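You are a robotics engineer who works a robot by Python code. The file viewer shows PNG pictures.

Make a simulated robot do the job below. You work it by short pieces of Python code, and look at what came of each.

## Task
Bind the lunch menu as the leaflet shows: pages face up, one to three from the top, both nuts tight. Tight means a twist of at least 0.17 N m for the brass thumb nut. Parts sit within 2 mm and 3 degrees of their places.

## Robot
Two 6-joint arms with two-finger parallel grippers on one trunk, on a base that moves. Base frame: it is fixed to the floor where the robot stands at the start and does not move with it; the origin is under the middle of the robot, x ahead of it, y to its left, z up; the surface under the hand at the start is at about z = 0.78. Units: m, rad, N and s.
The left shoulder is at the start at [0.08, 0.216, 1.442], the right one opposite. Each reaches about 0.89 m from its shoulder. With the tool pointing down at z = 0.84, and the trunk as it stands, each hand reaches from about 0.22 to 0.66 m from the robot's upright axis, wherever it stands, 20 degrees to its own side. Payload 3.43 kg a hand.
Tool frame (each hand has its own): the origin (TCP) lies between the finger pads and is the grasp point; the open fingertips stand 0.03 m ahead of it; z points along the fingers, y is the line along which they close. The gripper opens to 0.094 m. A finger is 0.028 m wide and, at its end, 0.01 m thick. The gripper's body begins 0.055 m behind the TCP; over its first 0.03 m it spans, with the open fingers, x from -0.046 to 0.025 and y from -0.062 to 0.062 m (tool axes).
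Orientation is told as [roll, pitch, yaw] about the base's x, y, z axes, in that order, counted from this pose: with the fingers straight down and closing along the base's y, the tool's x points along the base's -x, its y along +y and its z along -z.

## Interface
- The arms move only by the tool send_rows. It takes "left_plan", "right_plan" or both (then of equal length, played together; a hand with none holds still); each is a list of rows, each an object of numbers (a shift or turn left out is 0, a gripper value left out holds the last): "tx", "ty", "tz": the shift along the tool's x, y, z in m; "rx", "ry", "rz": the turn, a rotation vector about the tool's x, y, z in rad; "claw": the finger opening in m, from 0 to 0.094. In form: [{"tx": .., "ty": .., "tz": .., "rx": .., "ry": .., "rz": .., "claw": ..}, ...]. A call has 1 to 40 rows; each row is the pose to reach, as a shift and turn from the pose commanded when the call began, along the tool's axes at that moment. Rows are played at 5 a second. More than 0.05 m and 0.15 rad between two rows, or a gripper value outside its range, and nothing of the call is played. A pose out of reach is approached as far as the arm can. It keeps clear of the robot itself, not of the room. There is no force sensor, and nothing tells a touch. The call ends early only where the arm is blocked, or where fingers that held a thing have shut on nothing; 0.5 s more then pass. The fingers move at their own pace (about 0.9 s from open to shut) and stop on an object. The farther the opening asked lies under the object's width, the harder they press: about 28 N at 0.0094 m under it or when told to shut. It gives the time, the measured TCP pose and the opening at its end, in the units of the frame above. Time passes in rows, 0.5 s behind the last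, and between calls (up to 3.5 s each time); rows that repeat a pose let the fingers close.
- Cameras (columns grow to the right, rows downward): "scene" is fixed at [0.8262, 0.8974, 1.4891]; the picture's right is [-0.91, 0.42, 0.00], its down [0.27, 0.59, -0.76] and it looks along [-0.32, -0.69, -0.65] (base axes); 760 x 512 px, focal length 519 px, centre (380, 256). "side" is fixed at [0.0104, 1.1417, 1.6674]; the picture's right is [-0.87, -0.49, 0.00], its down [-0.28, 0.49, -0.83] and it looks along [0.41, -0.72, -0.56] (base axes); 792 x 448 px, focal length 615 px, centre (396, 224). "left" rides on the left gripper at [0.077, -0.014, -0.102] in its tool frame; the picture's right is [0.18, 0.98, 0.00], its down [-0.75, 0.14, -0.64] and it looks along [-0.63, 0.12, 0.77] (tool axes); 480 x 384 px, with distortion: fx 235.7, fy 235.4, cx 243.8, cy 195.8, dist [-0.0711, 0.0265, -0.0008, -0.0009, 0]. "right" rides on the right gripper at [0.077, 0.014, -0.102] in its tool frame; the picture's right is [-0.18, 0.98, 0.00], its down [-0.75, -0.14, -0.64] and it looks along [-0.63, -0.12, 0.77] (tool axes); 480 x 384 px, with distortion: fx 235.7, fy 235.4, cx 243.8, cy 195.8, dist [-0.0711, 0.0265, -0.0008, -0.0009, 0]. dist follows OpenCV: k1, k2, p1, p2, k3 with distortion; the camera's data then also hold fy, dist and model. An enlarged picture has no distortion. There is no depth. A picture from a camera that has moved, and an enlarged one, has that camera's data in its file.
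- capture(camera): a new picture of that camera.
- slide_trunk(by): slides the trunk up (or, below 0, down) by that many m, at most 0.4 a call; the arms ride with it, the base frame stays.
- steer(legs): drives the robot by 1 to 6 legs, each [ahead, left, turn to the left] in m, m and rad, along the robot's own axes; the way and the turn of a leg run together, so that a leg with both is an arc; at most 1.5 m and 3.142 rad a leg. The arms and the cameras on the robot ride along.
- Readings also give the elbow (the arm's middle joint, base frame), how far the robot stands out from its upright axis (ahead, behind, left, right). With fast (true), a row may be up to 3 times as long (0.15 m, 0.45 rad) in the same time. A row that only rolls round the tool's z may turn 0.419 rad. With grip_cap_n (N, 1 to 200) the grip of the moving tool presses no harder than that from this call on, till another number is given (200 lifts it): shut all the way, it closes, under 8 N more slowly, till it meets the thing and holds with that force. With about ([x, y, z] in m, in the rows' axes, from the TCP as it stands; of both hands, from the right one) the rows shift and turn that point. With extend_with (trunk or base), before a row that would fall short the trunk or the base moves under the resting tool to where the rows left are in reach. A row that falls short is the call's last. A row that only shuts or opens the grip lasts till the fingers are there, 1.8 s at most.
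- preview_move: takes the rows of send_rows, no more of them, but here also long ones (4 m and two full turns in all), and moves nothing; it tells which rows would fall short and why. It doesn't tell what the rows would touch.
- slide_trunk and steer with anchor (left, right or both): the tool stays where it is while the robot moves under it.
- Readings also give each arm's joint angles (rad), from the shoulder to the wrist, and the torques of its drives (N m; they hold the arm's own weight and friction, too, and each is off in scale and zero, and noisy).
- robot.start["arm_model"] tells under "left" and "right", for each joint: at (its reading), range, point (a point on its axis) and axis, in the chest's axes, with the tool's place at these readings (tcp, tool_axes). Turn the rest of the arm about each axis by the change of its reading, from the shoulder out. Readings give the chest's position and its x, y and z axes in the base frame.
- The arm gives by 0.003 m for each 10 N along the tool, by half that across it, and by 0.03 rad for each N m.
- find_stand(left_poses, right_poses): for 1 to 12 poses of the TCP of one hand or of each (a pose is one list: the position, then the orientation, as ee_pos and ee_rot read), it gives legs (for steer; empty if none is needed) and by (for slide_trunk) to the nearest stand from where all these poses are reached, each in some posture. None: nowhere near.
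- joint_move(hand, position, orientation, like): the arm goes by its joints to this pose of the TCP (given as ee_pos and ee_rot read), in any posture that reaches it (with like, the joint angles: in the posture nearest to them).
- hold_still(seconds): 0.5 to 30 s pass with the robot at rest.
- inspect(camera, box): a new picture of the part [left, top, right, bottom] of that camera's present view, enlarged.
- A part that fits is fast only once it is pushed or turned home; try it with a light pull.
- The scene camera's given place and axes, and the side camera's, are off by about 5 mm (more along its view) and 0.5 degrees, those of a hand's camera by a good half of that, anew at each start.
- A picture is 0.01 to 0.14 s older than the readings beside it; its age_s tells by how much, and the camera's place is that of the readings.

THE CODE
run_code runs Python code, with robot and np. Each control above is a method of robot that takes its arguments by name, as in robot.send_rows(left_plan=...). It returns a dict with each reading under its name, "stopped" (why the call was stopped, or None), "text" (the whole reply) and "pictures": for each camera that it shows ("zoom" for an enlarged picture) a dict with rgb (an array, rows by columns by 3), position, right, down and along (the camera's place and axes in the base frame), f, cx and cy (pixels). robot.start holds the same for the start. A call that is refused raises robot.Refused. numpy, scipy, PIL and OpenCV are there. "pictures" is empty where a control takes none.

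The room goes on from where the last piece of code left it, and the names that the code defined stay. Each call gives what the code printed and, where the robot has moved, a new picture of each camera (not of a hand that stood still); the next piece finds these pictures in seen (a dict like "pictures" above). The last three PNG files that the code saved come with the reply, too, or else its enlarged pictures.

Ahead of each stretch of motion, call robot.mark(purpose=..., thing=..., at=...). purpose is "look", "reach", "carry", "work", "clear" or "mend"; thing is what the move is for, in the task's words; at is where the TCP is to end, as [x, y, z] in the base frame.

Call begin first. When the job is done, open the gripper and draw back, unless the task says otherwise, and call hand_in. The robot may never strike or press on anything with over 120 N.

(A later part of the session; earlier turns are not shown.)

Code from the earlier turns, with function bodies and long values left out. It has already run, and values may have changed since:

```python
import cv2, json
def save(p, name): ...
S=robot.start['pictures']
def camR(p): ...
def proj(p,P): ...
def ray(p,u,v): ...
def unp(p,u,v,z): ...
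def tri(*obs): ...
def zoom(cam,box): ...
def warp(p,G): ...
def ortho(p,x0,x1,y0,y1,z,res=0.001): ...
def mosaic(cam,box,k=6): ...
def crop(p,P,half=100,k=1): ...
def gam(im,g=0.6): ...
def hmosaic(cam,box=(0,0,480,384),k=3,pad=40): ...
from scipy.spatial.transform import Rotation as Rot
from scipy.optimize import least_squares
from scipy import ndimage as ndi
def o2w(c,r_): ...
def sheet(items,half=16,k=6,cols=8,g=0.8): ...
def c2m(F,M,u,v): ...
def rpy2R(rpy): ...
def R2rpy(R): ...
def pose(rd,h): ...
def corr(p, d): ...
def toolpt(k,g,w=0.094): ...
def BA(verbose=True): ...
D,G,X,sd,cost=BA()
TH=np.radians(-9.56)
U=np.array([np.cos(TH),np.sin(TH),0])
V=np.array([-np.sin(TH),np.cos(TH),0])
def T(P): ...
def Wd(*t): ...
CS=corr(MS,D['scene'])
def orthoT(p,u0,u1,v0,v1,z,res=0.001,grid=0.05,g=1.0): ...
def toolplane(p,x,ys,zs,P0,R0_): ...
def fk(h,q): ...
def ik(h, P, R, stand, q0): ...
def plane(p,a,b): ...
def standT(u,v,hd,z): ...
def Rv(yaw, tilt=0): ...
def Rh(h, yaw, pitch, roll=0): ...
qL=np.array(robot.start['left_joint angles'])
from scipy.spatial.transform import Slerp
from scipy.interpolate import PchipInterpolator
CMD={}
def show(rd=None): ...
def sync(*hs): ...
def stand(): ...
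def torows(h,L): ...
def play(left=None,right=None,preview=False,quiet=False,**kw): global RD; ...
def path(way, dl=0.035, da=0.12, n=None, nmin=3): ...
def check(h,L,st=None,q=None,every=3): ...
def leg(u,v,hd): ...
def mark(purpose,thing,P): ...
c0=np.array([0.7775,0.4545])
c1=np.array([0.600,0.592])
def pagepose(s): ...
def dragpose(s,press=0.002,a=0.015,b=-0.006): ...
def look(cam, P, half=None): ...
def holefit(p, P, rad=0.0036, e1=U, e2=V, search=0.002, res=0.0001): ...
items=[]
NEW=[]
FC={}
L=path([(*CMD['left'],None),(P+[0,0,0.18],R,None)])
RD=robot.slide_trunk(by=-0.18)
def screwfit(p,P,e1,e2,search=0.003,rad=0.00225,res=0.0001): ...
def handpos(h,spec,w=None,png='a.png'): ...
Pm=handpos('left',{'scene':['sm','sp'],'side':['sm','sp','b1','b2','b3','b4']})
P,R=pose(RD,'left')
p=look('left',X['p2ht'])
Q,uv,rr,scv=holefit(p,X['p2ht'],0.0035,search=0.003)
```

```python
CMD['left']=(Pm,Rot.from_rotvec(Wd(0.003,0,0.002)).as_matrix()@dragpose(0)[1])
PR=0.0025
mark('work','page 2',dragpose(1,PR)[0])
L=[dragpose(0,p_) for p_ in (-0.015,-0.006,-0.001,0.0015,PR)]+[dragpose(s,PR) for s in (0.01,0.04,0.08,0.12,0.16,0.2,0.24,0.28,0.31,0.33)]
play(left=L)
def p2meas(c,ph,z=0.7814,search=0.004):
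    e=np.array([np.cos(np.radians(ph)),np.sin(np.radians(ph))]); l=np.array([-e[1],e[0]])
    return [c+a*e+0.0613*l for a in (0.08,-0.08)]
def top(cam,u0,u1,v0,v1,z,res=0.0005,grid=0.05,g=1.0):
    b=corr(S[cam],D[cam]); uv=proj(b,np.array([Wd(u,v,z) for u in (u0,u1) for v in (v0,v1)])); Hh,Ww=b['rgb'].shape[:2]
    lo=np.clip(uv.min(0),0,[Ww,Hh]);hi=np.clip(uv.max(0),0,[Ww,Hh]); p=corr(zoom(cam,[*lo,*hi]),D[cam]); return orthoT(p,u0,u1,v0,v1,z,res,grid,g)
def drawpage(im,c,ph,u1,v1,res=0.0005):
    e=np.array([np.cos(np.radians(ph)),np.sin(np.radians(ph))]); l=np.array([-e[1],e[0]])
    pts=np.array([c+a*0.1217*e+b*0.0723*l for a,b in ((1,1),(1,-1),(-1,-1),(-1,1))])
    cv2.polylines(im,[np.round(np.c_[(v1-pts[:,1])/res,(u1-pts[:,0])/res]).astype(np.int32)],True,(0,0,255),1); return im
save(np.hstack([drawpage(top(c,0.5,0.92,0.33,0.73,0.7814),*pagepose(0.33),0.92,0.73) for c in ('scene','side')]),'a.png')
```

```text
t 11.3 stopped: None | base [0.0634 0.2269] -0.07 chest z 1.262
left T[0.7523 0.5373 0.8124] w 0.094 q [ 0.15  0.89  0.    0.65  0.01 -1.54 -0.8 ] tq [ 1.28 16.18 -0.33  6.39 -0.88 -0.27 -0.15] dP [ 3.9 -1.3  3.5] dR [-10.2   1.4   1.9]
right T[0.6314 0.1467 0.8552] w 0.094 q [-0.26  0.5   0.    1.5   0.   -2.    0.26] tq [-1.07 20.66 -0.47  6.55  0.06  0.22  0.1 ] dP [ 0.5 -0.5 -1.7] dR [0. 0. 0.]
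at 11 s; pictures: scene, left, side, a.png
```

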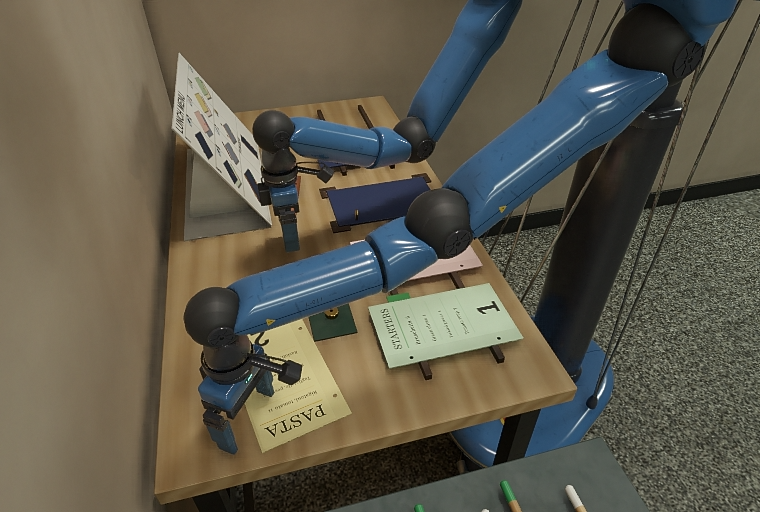

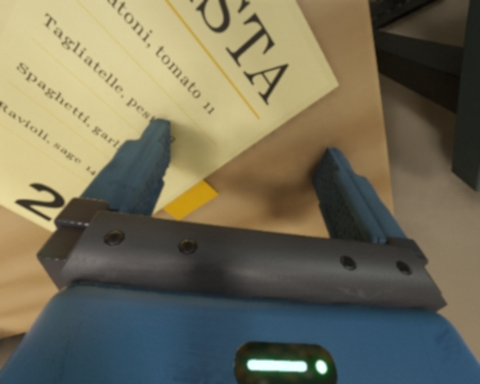

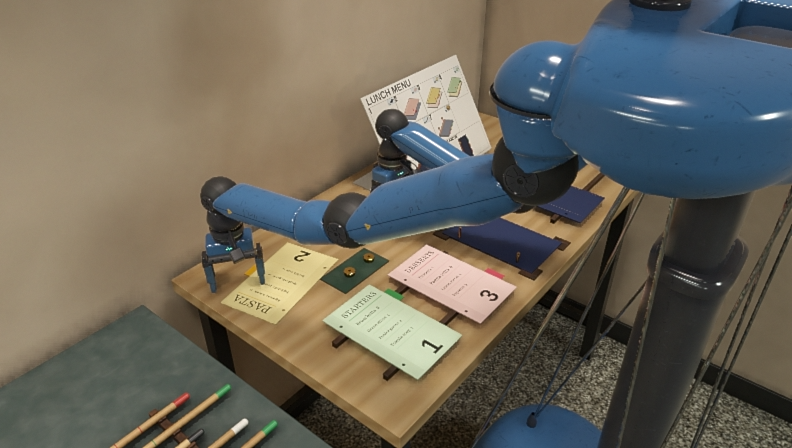

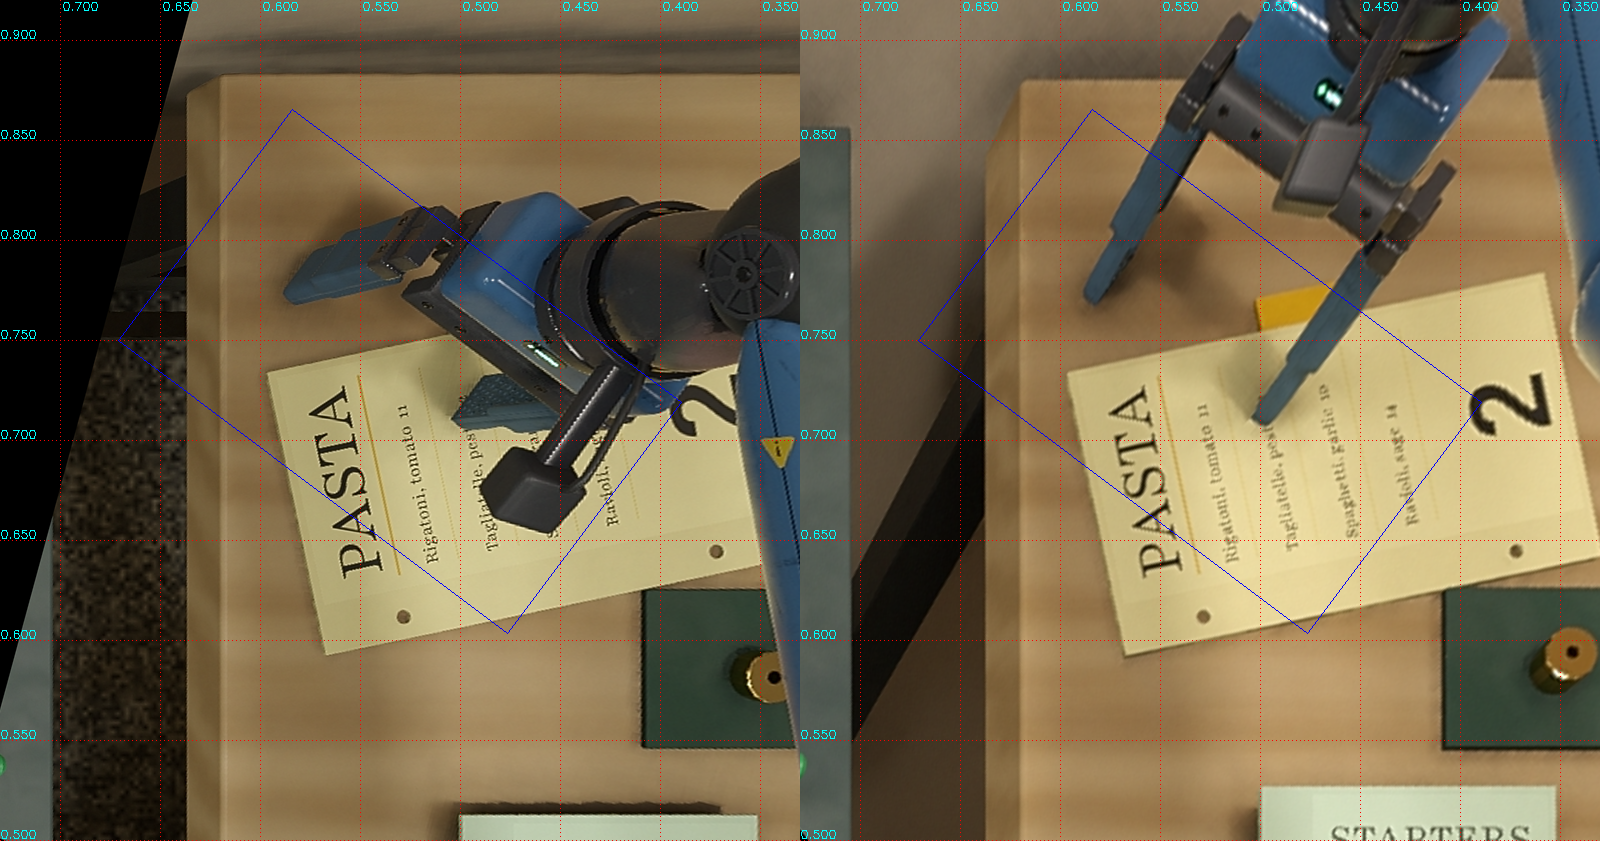

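```python
pa=look('side',Wd(0.75,0.53,0.79)); pb=look('side',Wd(0.63,0.42,0.78)); pc=look('scene',Wd(0.63,0.44,0.78)); pd=look('scene',Wd(0.74,0.55,0.79))
save(np.vstack([pa['rgb'],pb['rgb']]),'a.png'); save(np.vstack([pc['rgb'],pd['rgb']]),'b.png')
save(gam(np.hstack([zoom('left',[100,90,240,202])['rgb'],zoom('left',[280,120,420,232])['rgb']])),'c.png')
Pm=handpos('left',{'scene':['sm','sp'],'side':['b1','b2','b4']},png=None)
for P in (Wd(0.612,0.528,0.7814),Wd(0.6445,0.372,0.7814),X['nA'],X['nB']):
    o=[]
    for cam in ('scene','side'):
        p=look(cam,P); Q,uv,rr,s_=holefit(p,P); o.append((p,*uv))
    print(T(tri(*o)[0]))
```

```text
left seen - read [-1.01 -1.75 -1.45] res [10.8  3.3 -1.9 -1.3  0.6 -0.3  0.2 -0.5 -1.1  0.6] T [0.7513 0.5356 0.811 ]
[0.6118 0.5284 0.7815]
[0.6444 0.3722 0.7815]
[0.5829 0.3553 0.7943]
[0.5841 0.2885 0.7931]
at 11 s; pictures: a.png, b.png, c.png
```

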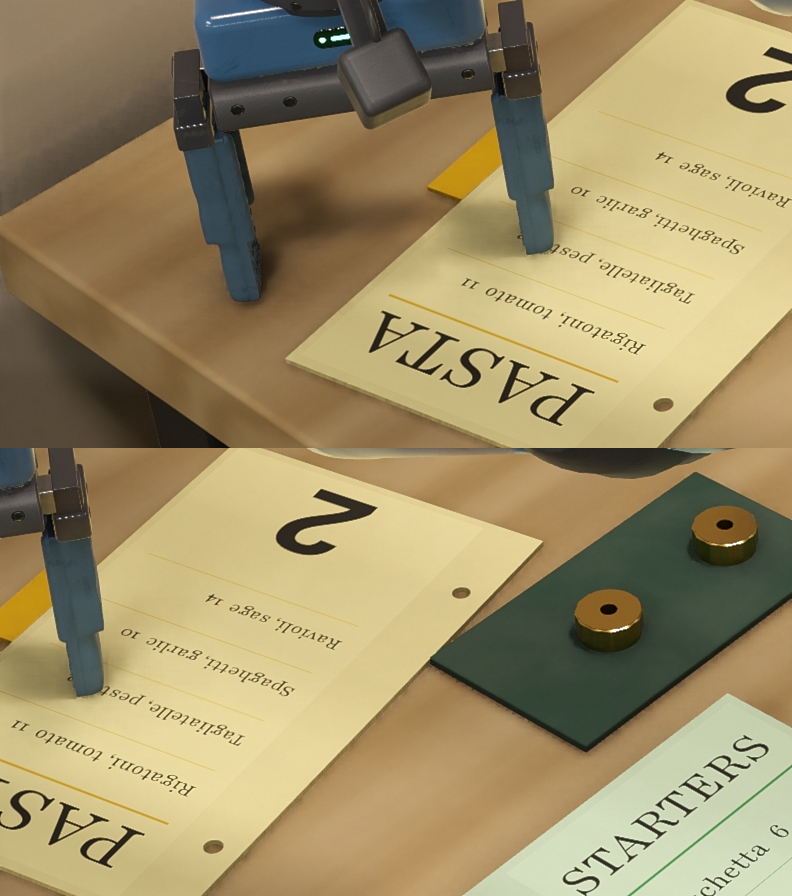

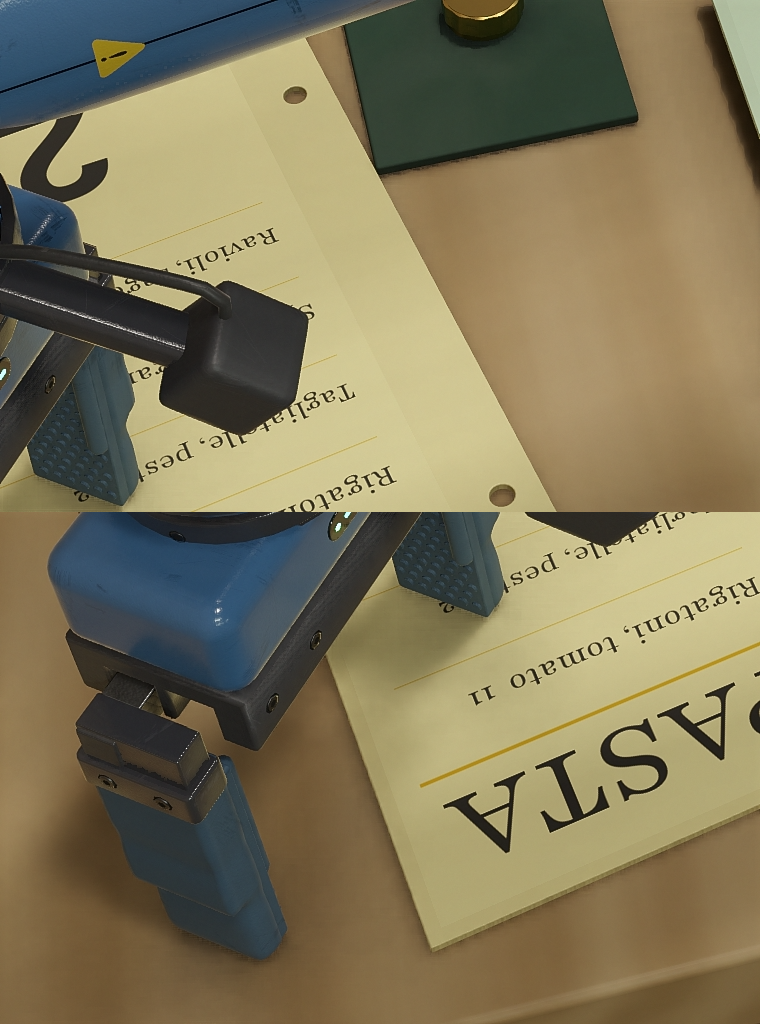

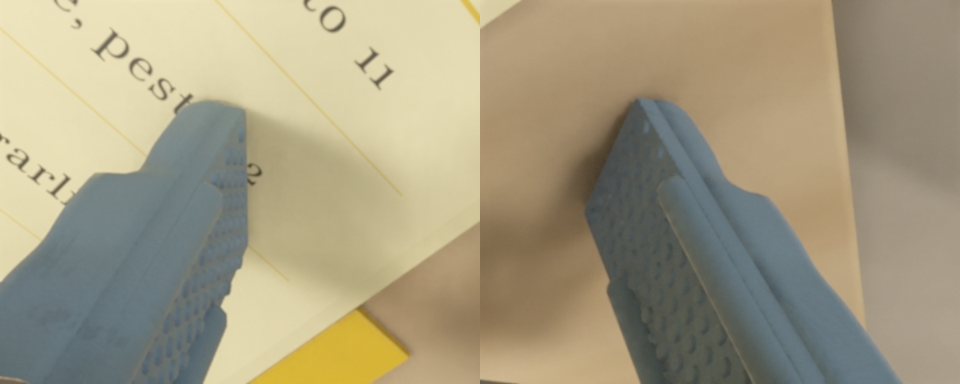

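```python
def el(ph): e=np.array([np.cos(np.radians(ph)),np.sin(np.radians(ph))]); return e,np.array([-e[1],e[0]])
def fromholes(ht,hb):
    d=ht-hb; ph=np.degrees(np.arctan2(d[1],d[0])); return (ht+hb)[:2]/2-0.0613*el(ph)[1],ph
cN,phN=fromholes(np.array([0.6118,0.5284]),np.array([0.6444,0.3722])); print(cN,phN)
KP=np.array([[*cN,phN],[0.722,0.488,89],[0.735,0.522,76],[0.728,0.552,59],[0.68,0.578,25],[0.60,0.592,-22]])
ks=np.r_[0,np.cumsum(np.hypot(np.linalg.norm(np.diff(KP[:,:2],axis=0),axis=1),0.1*np.radians(np.diff(KP[:,2]))))]; ks/=ks[-1]; print(ks)
fK=PchipInterpolator(ks,KP)
def pagepose(s): x=fK(s); return x[:2],x[2]
def presspose(c,ph,press,a=0.012,b=-0.006):
    e,l=el(ph); return Wd(*(c+a*e+b*l),0.7814+0.03-press),Rv(ph-90),None
def dragpose(s,press=0.002): return presspose(*pagepose(s),press)
for s in np.linspace(0,1,21):
    c,ph=pagepose(s); e,l=el(ph); d=np.array([0.6252,0.408])-c
    print(round(s,2),c.round(3),round(ph),'mat gap',round(np.hypot(max(0,abs(d@e)-0.1217),max(0,abs(d@l)-0.0723)),3),'vmax',round(c[1]+0.1217*abs(e[1])+0.0723*abs(l[1]),3))
P,R=CMD['left']
mark('mend','page 2',dragpose(0)[0])
L=[(P+[0,0,0.006],R,None)]+path([(P+[0,0,0.006],R,None),((P*0.8+dragpose(0)[0]*0.2)+[0,0,0.018],Rv(-30),None),(dragpose(0,-0.010))],da=0.14)
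L+=[dragpose(0,p_) for p_ in (-0.004,0.0,0.002)]+[dragpose(s,0.002) for s in (0.01,0.04,0.08,0.12,0.15,0.17)]
play(left=L)
save(np.hstack([drawpage(top(c,0.5,0.92,0.33,0.73,0.7814),*pagepose(0.17),0.92,0.73) for c in ('scene','side')]),'a.png')
```

```text
[0.6881 0.4628] 101.78879460406255
[0.     0.1449 0.2751 0.4049 0.6497 1.    ]
0.0 [0.688 0.463] 102 mat gap 0.0 vmax 0.597
0.05 [0.702 0.47 ] 98 mat gap 0.012 vmax 0.6
0.1 [0.714 0.479] 93 mat gap 0.02 vmax 0.604
0.15 [0.723 0.489] 89 mat gap 0.023 vmax 0.613
0.2 [0.73  0.502] 84 mat gap 0.021 vmax 0.63
0.25 [0.734 0.515] 79 mat gap 0.015 vmax 0.649
0.3 [0.735 0.528] 73 mat gap 0.025 vmax 0.666
0.35 [0.732 0.541] 66 mat gap 0.043 vmax 0.681
0.4 [0.728 0.551] 60 mat gap 0.054 vmax 0.693
0.45 [0.723 0.558] 53 mat gap 0.057 vmax 0.699
0.5 [0.714 0.565] 46 mat gap 0.053 vmax 0.702
0.55 [0.703 0.57 ] 39 mat gap 0.041 vmax 0.703
0.6 [0.691 0.575] 32 mat gap 0.041 vmax 0.7
0.65 [0.68  0.578] 25 mat gap 0.059 vmax 0.695
0.7 [0.669 0.581] 18 mat gap 0.078 vmax 0.688
0.75 [0.658 0.584] 11 mat gap 0.094 vmax 0.679
0.8 [0.647 0.586] 5 mat gap 0.104 vmax 0.668
0.85 [0.636 0.589] -2 mat gap 0.109 vmax 0.665
0.9 [0.624 0.59 ] -9 mat gap 0.108 vmax 0.68
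0.95 [0.612 0.592] -15 mat gap 0.101 vmax 0.694
1.0 [0.6   0.592] -22 mat gap 0.089 vmax 0.705
t 15.4 stopped: None | base [0.0634 0.2269] -0.07 chest z 1.2618
left T[0.7335 0.5048 0.8127] w 0.0939 q [ 0.1   0.78  0.    0.87  0.   -1.65 -0.16] tq [ 0.95 15.1  -0.58  6.48 -0.48  0.33 -0.04] dP [ 1.3 -0.6  3.3] dR [0.1 1.  1.3]
right T[0.6301 0.1468 0.8563] w 0.094 q [-0.26  0.5   0.    1.5   0.   -2.    0.26] tq [-1.35 21.76 -0.71  6.64 -0.02  0.14 -0.01] dP [-0.8 -0.4 -0.6] dR [-1. -2. -2.]
at 15 s; pictures: scene, left, side, a.png
```

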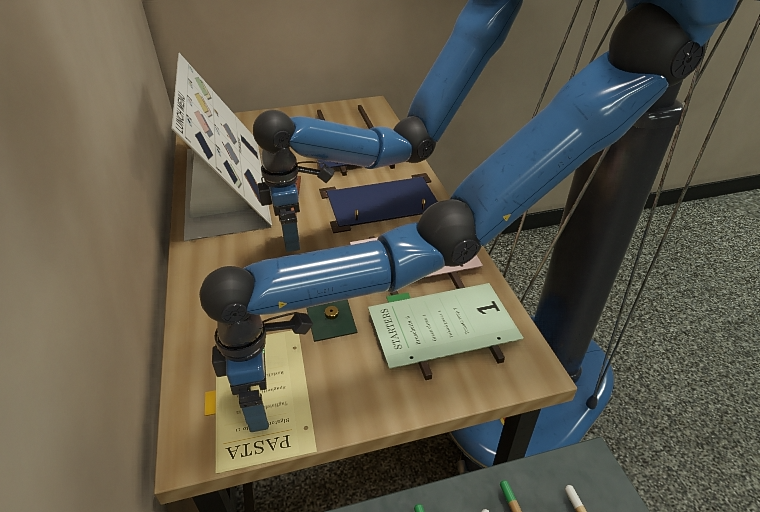

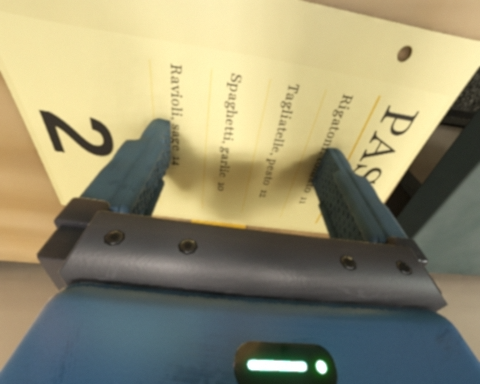

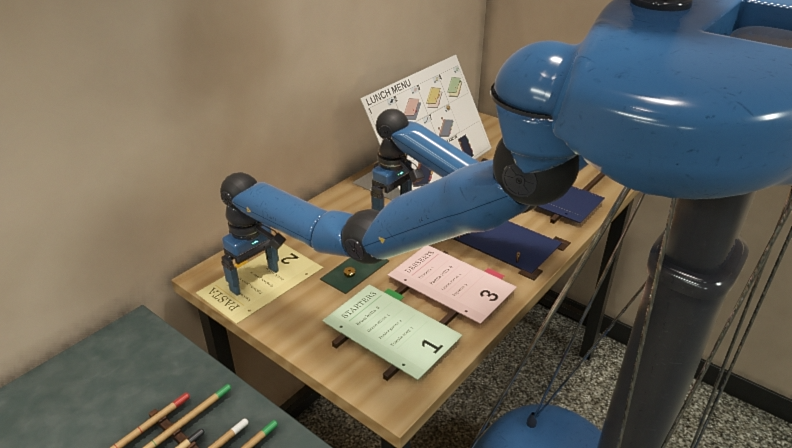

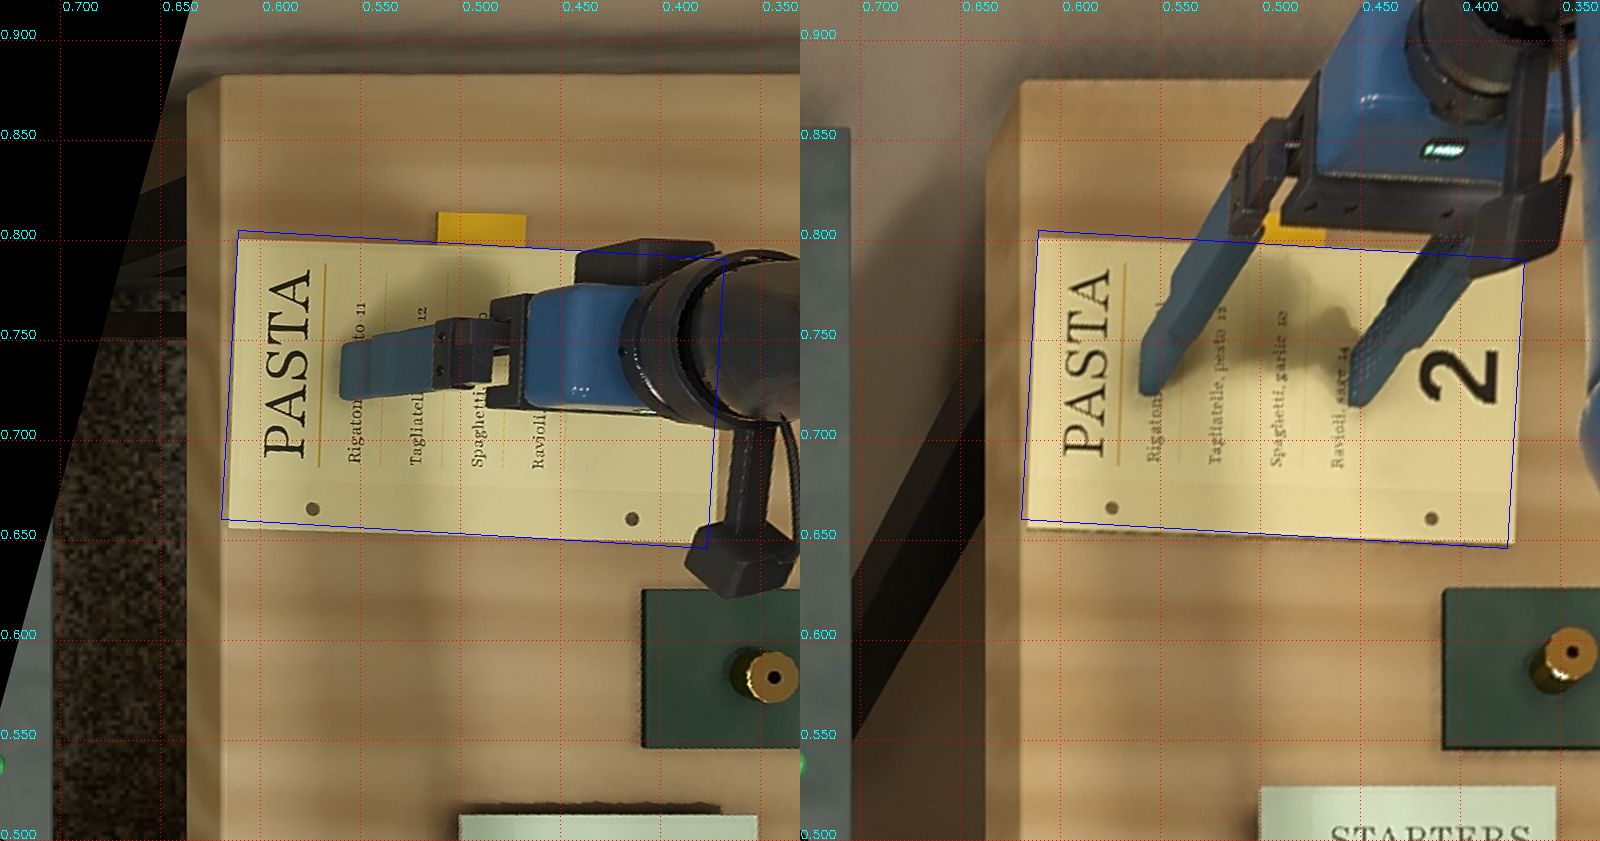

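```python
mark('work','page 2',dragpose(1)[0])
play(left=[dragpose(s) for s in [0.18,0.205]+list(np.linspace(0.24,0.66,12))+[0.685,0.70]])
save(np.hstack([drawpage(top(c,0.45,0.87,0.38,0.78,0.7814),*pagepose(0.70),0.87,0.78) for c in ('scene','side')]),'a.png')
```

```text
t 19.1 stopped: None | base [0.0634 0.2268] -0.07 chest z 1.2611
left T[0.6864 0.5792 0.8118] w 0.0938 q [ 0.24  0.64  0.    1.12  0.   -1.76 -1.49] tq [ 0.44 11.9  -0.72  5.39 -0.44 -0.41 -0.08] dP [3.9 0.2 2.4] dR [-5.4 -2.8  6.1]
right T[0.6306 0.1467 0.8559] w 0.094 q [-0.26  0.5   0.    1.5   0.   -2.    0.26] tq [-0.46 21.22 -0.46  6.96  0.02  0.22 -0.03] dP [-0.3 -0.6 -1. ] dR [-1. -1. -2.]
at 19 s; pictures: scene, left, side, a.png
```

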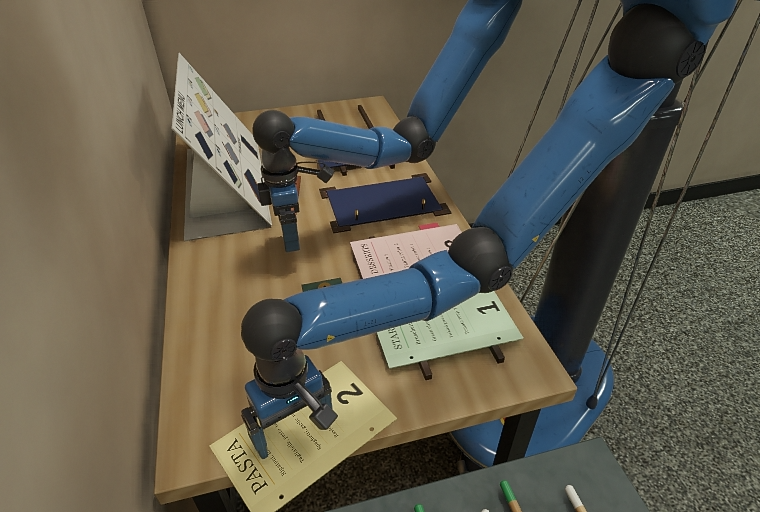

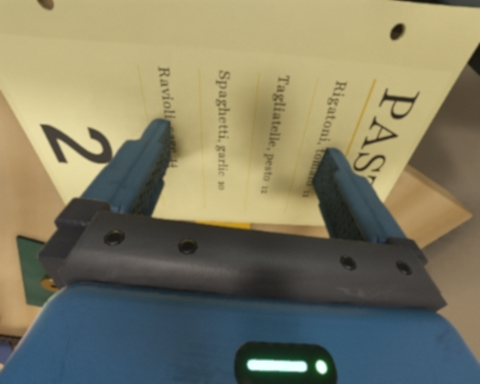

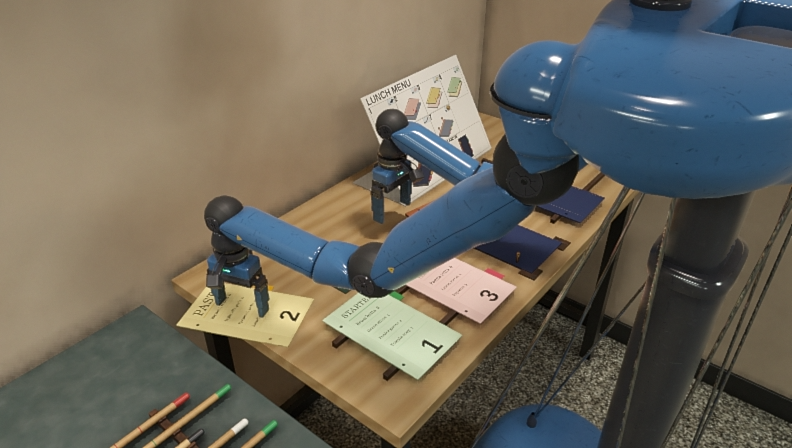

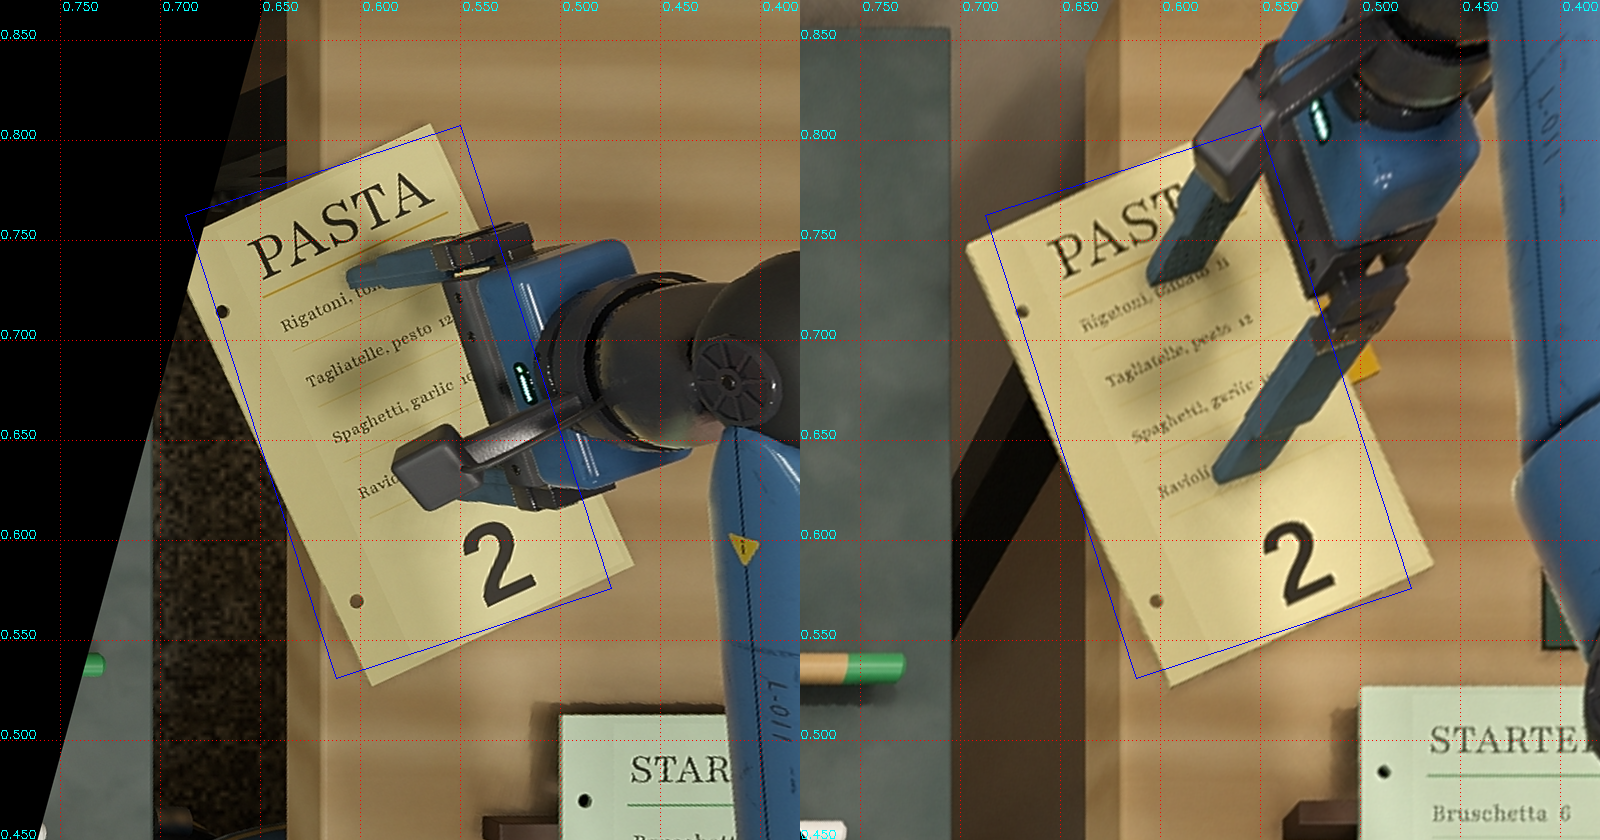

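```python
def dp2(s):
    c,ph=pagepose(s); k=(s-0.7)/0.3; return presspose(c+np.array([-0.002,-0.001])*k,ph-11*k,0.002)
play(left=[dp2(s) for s in [0.71,0.73]+list(np.linspace(0.76,0.97,8))+[0.99,1.0]])
save(np.hstack([drawpage(top(c,0.38,0.8,0.38,0.78,0.7814),*pagepose(1),0.8,0.78) for c in ('scene','side')]),'a.png')
```

```text
t 21.9 stopped: None | base [0.0635 0.2269] -0.07 chest z 1.261
left T[0.6079 0.58   0.812 ] w 0.0936 q [ 0.28  0.41  0.    1.51  0.   -1.92 -2.43] tq [ 0.25  9.27 -0.41  5.08 -0.06 -0.35 -0.09] dP [3.1 0.6 2.6] dR [ 0.9 -4.1  6.6]
right T[0.6323 0.1454 0.8551] w 0.094 q [-0.26  0.5   0.    1.5   0.   -2.    0.26] tq [-0.94 20.87 -0.4   6.83  0.05  0.14  0.01] dP [ 1.4 -1.8 -1.8] dR [-1. -1. -2.]
at 22 s; pictures: scene, left, side, a.png
```

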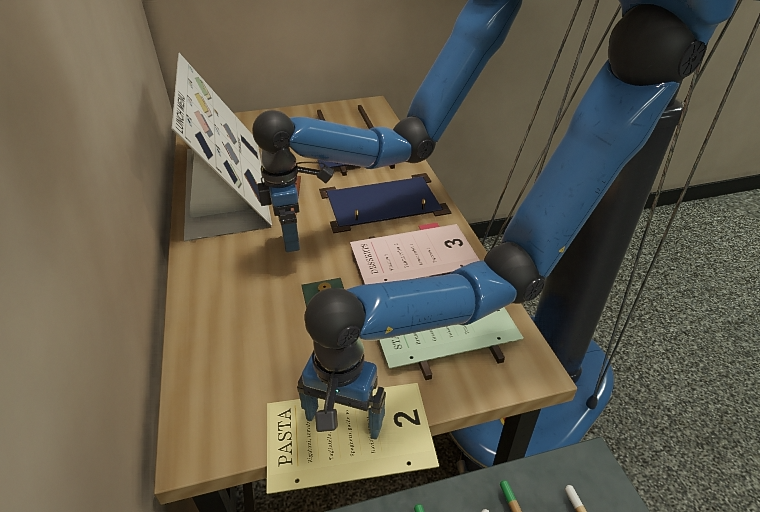

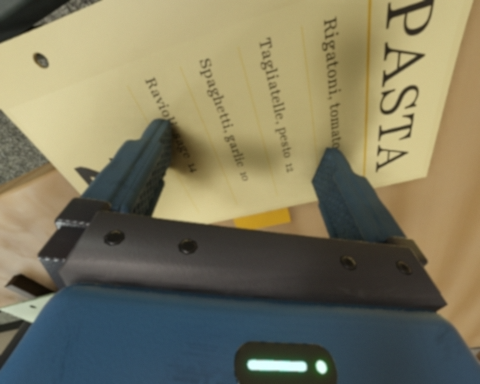

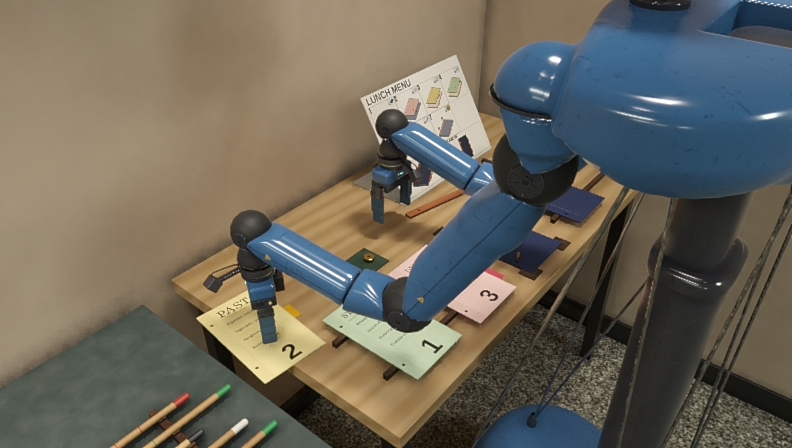

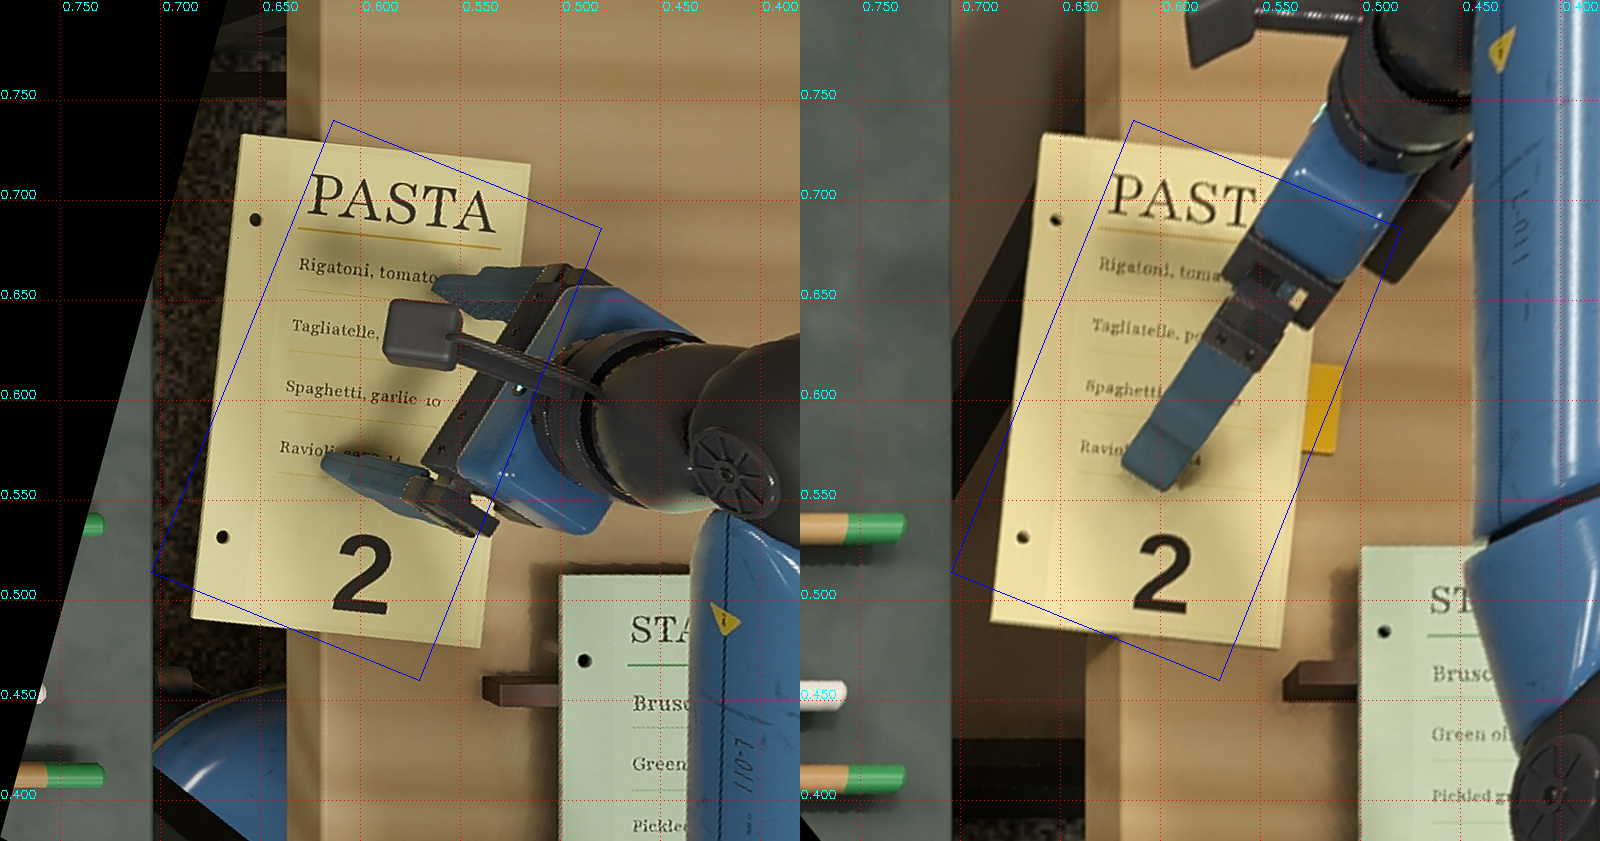

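```python
SB=standT(-0.30,0.20,0,1.02)
def toStand(P,R,a,b): # pose at stand a -> same arm posture at stand b
    Rd=Rot.from_euler('z',b[2]-a[2]).as_matrix()
    return Rd@(P-[a[0],a[1],a[3]])+[b[0],b[1],b[3]],Rd@R
preR=(Wd(0.20,0.2416,0.835),Rh('right',0,10)); preL=(Wd(0.41,0.65,0.865),Rh('left',-6,16))
tR=toStand(*preR,SB,stand()); tL=toStand(*preL,SB,stand())
P,R=CMD['left']
LL=[(P+[0,0,0.004],R,None),(P+[0,0,0.014],R,None)]+path([(P+[0,0,0.014],R,None),(P+Wd(0.012,0,0.05),Rot.from_rotvec(-0.06*V).as_matrix()@R,None),(*tL,None)],n=18)
P,R=CMD['right']
LR=path([(P,R,0.094),(P+Wd(0.025,0.025,0.05),Rot.from_rotvec(-0.2*V).as_matrix()@R,None),(*tR,0.014)],n=20)
ql=check('left',LL);qr=check('right',LR,every=2)
print('B left');check('left',[(*preL,0),(Wd(0.485,0.643,0.83),Rh('left',-6,15),0),(Wd(0.485,0.643,0.825),Rh('left',-6,10),0),(Wd(0.27,0.44,0.85),Rh('left',0,0),0),(Wd(0.26,0.05,0.82),Rh('left',0,0),0),(Wd(0.26,0.05,0.80),Rh('left',0,3),0),(Wd(0.21,0.437,0.81),Rh('left',0,10),0),(Wd(0.26,0.437,0.803),Rh('left',0,2),0),(Wd(0.26,0.40,0.825),Rh('left',0,0),0),(Wd(0.26,0.02,0.80),Rh('left',0,0),0)],SB,ql,1)
print('B right');check('right',[(*preR,0),(Wd(0.253,0.2416,0.803),Rh('right',0,2),0),(Wd(0.26,0.06,0.82),Rh('right',0,0),0),(Wd(0.26,0.02,0.82),Rh('right',0,0),0),(Wd(0.26,0.02,0.80),Rh('right',0,0),0),(Wd(0.20,0.02,0.81),Rh('right',0,10),0),(Wd(0.20,-0.22,0.81),Rh('right',0,10),0),(Wd(0.255,-0.22,0.803),Rh('right',0,2),0)],SB,qr,1)
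play(left=LL,right=LR,preview=True)
```

```text
0 [ 0.29  0.39  0.    1.55  0.   -1.94 -2.44] 0.0 tcp [0.605 0.579 0.813] elb [0.308 0.491 0.94 ] wr [0.605 0.579 1.018]
3 [ 0.29  0.42  0.    1.62  0.01 -2.   -2.43] 0.0 tcp [0.613 0.579 0.849] elb [0.316 0.494 0.945] wr [0.604 0.579 1.054]
6 [ 0.34  0.45  0.    1.75  0.16 -1.97 -2.33] 0.0 tcp [0.641 0.585 0.913] elb [0.324 0.506 0.952] wr [0.586 0.599 1.11 ]
9 [ 0.4   0.49  0.    1.83  0.32 -1.86 -2.22] 0.0 tcp [0.67  0.598 0.972] elb [0.332 0.522 0.96 ] wr [0.569 0.622 1.149]
12 [ 0.46  0.53  0.    1.84  0.45 -1.69 -2.14] 0.0 tcp [0.702 0.616 1.026] elb [0.337 0.537 0.968] wr [0.56  0.646 1.17 ]
15 [ 0.5   0.57  0.    1.79  0.56 -1.45 -2.09] 0.0 tcp [0.737 0.642 1.071] elb [0.342 0.551 0.976] wr [0.562 0.671 1.175]
18 [ 0.53  0.6   0.    1.68  0.67 -1.17 -2.09] 0.0 tcp [0.771 0.673 1.104] elb [0.348 0.561 0.984] wr [0.576 0.695 1.164]
19 [ 0.53  0.61  0.    1.67  0.68 -1.15 -2.09] 0.0 tcp [0.774 0.676 1.106] elb [0.348 0.562 0.985] wr [0.578 0.697 1.163]
max joint step 0.1
0 [-0.28  0.5   0.    1.54 -0.01 -2.01  0.27] 0.0 tcp [0.635 0.151 0.865] elb [0.341 0.068 0.961] wr [0.63  0.151 1.07 ]
2 [-0.34  0.52  0.    1.64 -0.09 -1.96  0.28] 0.0 tcp [0.656 0.174 0.911] elb [0.344 0.082 0.966] wr [0.612 0.176 1.111]
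4 [-0.43  0.53  0.    1.71 -0.26 -1.97  0.12] 0.0 tcp [0.652 0.192 0.944] elb [0.338 0.101 0.967] wr [0.585 0.215 1.136]
6 [-0.52  0.53  0.    1.78 -0.43 -1.94 -0.06] 0.0 tcp [0.648 0.209 0.975] elb [0.33  0.118 0.967] wr [0.555 0.247 1.153]
8 [-0.6   0.52  0.    1.84 -0.58 -1.88 -0.23] 0.0 tcp [0.643 0.224 1.003] elb [0.317 0.131 0.964] wr [0.524 0.273 1.163]
10 [-0.68  0.49  0.    1.9  -0.71 -1.8  -0.4 ] 0.0 tcp [0.635 0.238 1.028] elb [0.301 0.138 0.958] wr [0.492 0.29  1.165]
12 [-0.74  0.44  0.    1.97 -0.8  -1.69 -0.56] 0.0 tcp [0.624 0.25  1.048] elb [0.281 0.137 0.949] wr [0.459 0.298 1.16 ]
14 [-0.79  0.37  0.    2.05 -0.86 -1.56 -0.71] 0.0 tcp [0.609 0.259 1.063] elb [0.259 0.128 0.936] wr [0.426 0.297 1.149]
16 [-0.83  0.27  0.    2.14 -0.9  -1.41 -0.85] 0.0 tcp [0.589 0.265 1.073] elb [0.232 0.109 0.922] wr [0.394 0.287 1.133]
18 [-0.86  0.17  0.    2.21 -0.91 -1.27 -0.96] 0.0 tcp [0.567 0.268 1.076] elb [0.206 0.084 0.91 ] wr [0.366 0.271 1.114]
19 [-0.87  0.15  0.    2.23 -0.91 -1.25 -0.98] 0.0 tcp [0.564 0.268 1.076] elb [0.202 0.08  0.908] wr [0.362 0.268 1.112]
max joint step 0.089
B left
0 [ 0.53  0.61  0.    1.67  0.68 -1.15 -2.09] 0.0 tcp [0.41  0.65  0.865] elb [-0.015  0.536  0.744] wr [0.214 0.671 0.922]
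1 [ 0.45  0.72  0.    1.33  0.7  -0.91 -2.21] 0.0 tcp [0.485 0.643 0.83 ] elb [0.019 0.532 0.771] wr [0.288 0.664 0.883]
2 [ 0.46  0.68  0.    1.31  0.81 -0.81 -2.3 ] 0.0 tcp [0.485 0.643 0.825] elb [0.011 0.53  0.763] wr [0.284 0.664 0.861]
3 [ 0.09 -0.02  0.    2.35  0.12 -0.77 -1.66] 0.0 tcp [0.27 0.44 0.85] elb [-0.189  0.418  0.657] wr [0.065 0.44  0.85 ]
4 [-0.93  0.36  0.    1.73 -1.21 -1.02 -0.62] 0.0 tcp [0.26 0.05 0.82] elb [-0.122  0.285  0.695] wr [0.055 0.05  0.82 ]
5 [-0.92  0.35  0.    1.71 -1.18 -1.04 -0.62] 0.0 tcp [0.26 0.05 0.8 ] elb [-0.124  0.287  0.693] wr [0.055 0.05  0.811]
6 [ 0.09 -0.18  0.    2.5   0.12 -0.93 -1.66] 0.0 tcp [0.21  0.437 0.81 ] elb [-0.249  0.413  0.657] wr [0.008 0.437 0.846]
7 [ 0.08 -0.11  0.    2.3   0.13 -0.66 -1.67] 0.0 tcp [0.26  0.437 0.803] elb [-0.224  0.415  0.656] wr [0.055 0.437 0.81 ]
8 [-0.06 -0.09  0.    2.33 -0.09 -0.68 -1.5 ] 0.0 tcp [0.26  0.4   0.825] elb [-0.216  0.415  0.656] wr [0.055 0.4   0.825]
9 [-0.96  0.41  0.    1.59 -1.29 -1.02 -0.51] 0.0 tcp [0.26 0.02 0.8 ] elb [-0.119  0.27   0.702] wr [0.055 0.02  0.8  ]
max joint step 1.336
B right
0 [-0.87  0.15  0.    2.23 -0.91 -1.25 -0.98] 0.0 tcp [0.2   0.242 0.835] elb [-0.162  0.054  0.667] wr [-0.002  0.242  0.871]
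1 [-0.76  0.14  0.    2.02 -1.02 -0.95 -0.78] 0.0 tcp [0.253 0.242 0.803] elb [-0.158  0.044  0.666] wr [0.048 0.242 0.81 ]
2 [-0.27 -0.07  0.    2.3  -0.42 -0.7  -1.24] 0.0 tcp [0.26 0.06 0.82] elb [-0.21  -0.013  0.656] wr [0.055 0.06  0.82 ]
3 [-0.13 -0.09  0.    2.32 -0.21 -0.67 -1.4 ] 0.0 tcp [0.26 0.02 0.82] elb [-0.217 -0.015  0.656] wr [0.055 0.02  0.82 ]
4 [-0.13 -0.12  0.    2.28 -0.23 -0.6  -1.38] 0.0 tcp [0.26 0.02 0.8 ] elb [-0.228 -0.017  0.656] wr [0.055 0.02  0.8  ]
5 [-0.16 -0.2   0.    2.52 -0.2  -0.93 -1.42] 0.0 tcp [0.2  0.02 0.81] elb [-0.257 -0.022  0.658] wr [-0.002  0.02   0.846]
6 [ 0.75  0.01  0.    2.3   0.83 -1.15 -2.16] 0.0 tcp [ 0.2  -0.22  0.81] elb [-0.191 -0.043  0.658] wr [-0.002 -0.22   0.846]
7 [ 0.65  0.05  0.    2.12  0.9  -0.88 -2.27] 0.0 tcp [ 0.255 -0.22   0.803] elb [-0.175 -0.05   0.66 ] wr [ 0.05 -0.22  0.81]
max joint step 1.03
every row is in reach
at 22 s; pictures: scene, side
```

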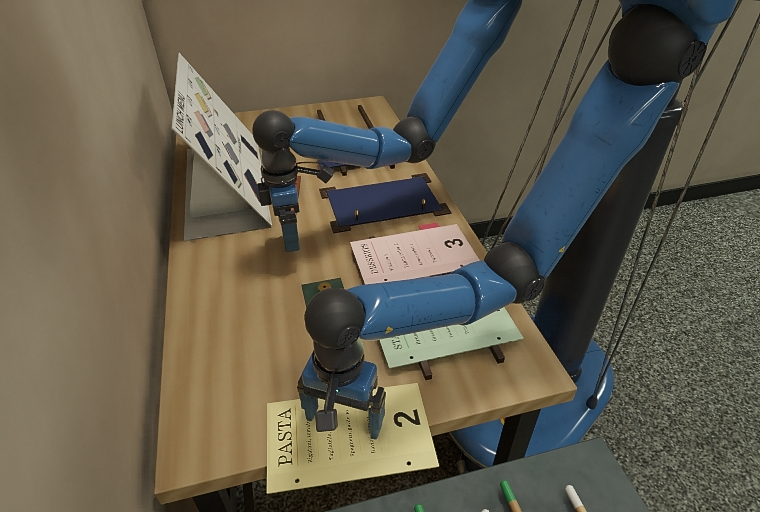

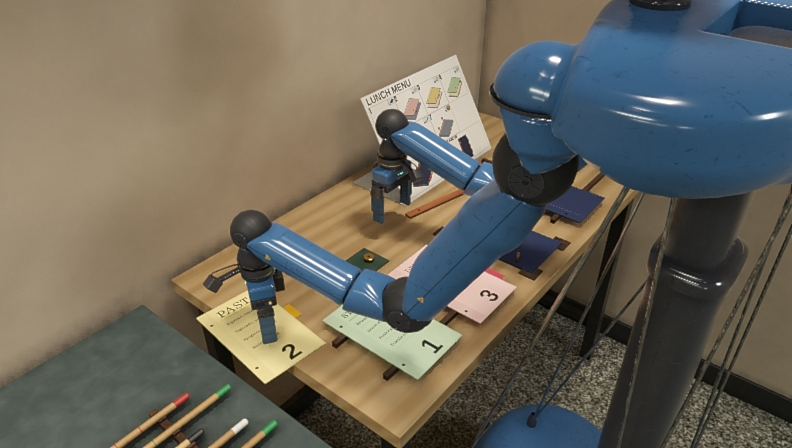

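```python
SB=standT(-0.315,0.20,0,1.02)
tR=toStand(*preR,SB,stand()); tL=toStand(*preL,SB,stand())
P,R=CMD['left']
LL=[(P+Wd(0.001,0,0.004),R,None),(P+Wd(0.002,0,0.014),R,None)]+path([(P+Wd(0.002,0,0.014),R,None),(P+Wd(0.018,0,0.05),Rot.from_rotvec(-0.08*V).as_matrix()@R,None),(*tL,None)],n=18)
P,R=CMD['right']
LR=path([(P,R,0.094),(P+Wd(0.03,0.025,0.048),Rot.from_rotvec(-0.2*V).as_matrix()@R,None),(*tR,0.014)],n=20)
mark('clear','page 2',tL[0])
play(left=LL,right=LR)
p=look('side',Wd(0.53,0.669,0.7814)); print(T(holefit(p,Wd(0.5315,0.669,0.7814),search=0.004)[0]))
mark('reach','page 3',preR[0])
RD=robot.steer(legs=[leg(-0.315,0.20,0)]); sync(); show()
```

```text
t 26.3 stopped: None | base [0.0634 0.2269] -0.07 chest z 1.2607
left T[0.7892 0.6784 1.1028] w 0.0941 q [ 0.51  0.65  0.    1.58  0.68 -1.1  -2.11] tq [ 0.04 16.75 -0.5   8.47  0.81  0.85 -0.01] dP [ 0.2  2.3 -3.2] dR [ 0.7 -2.5 -1.5]
right T[0.5791 0.2669 1.0744] w 0.0151 q [-0.82  0.17  0.    2.18 -0.88 -1.21 -0.99] tq [-0.29 14.02 -0.87  6.17 -0.42  1.34  0.05] dP [ 0.6 -1.  -1.6] dR [-4.  -0.7  0.2]
[0.5313 0.6689 0.7814]
t 28.5 stopped: None | base [-0.3133  0.1961] 0.34 chest z 1.2626
left T[0.4126 0.6476 1.1062] w 0.0941 q [ 0.51  0.65  0.    1.58  0.68 -1.1  -2.11] tq [-0.45 17.42 -0.6   8.26  0.68  0.78  0.07] dP [0. 0. 0.] dR [0. 0. 0.]
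right T[0.2036 0.2389 1.0759] w 0.0151 q [-0.82  0.17  0.    2.18 -0.88 -1.22 -0.99] tq [ 0.22 14.03 -0.16  5.89 -0.45  1.34 -0.03] dP [0. 0. 0.] dR [0. 0. 0.]
at 28 s; pictures: scene, right, left, side, 154_zoom.png
```

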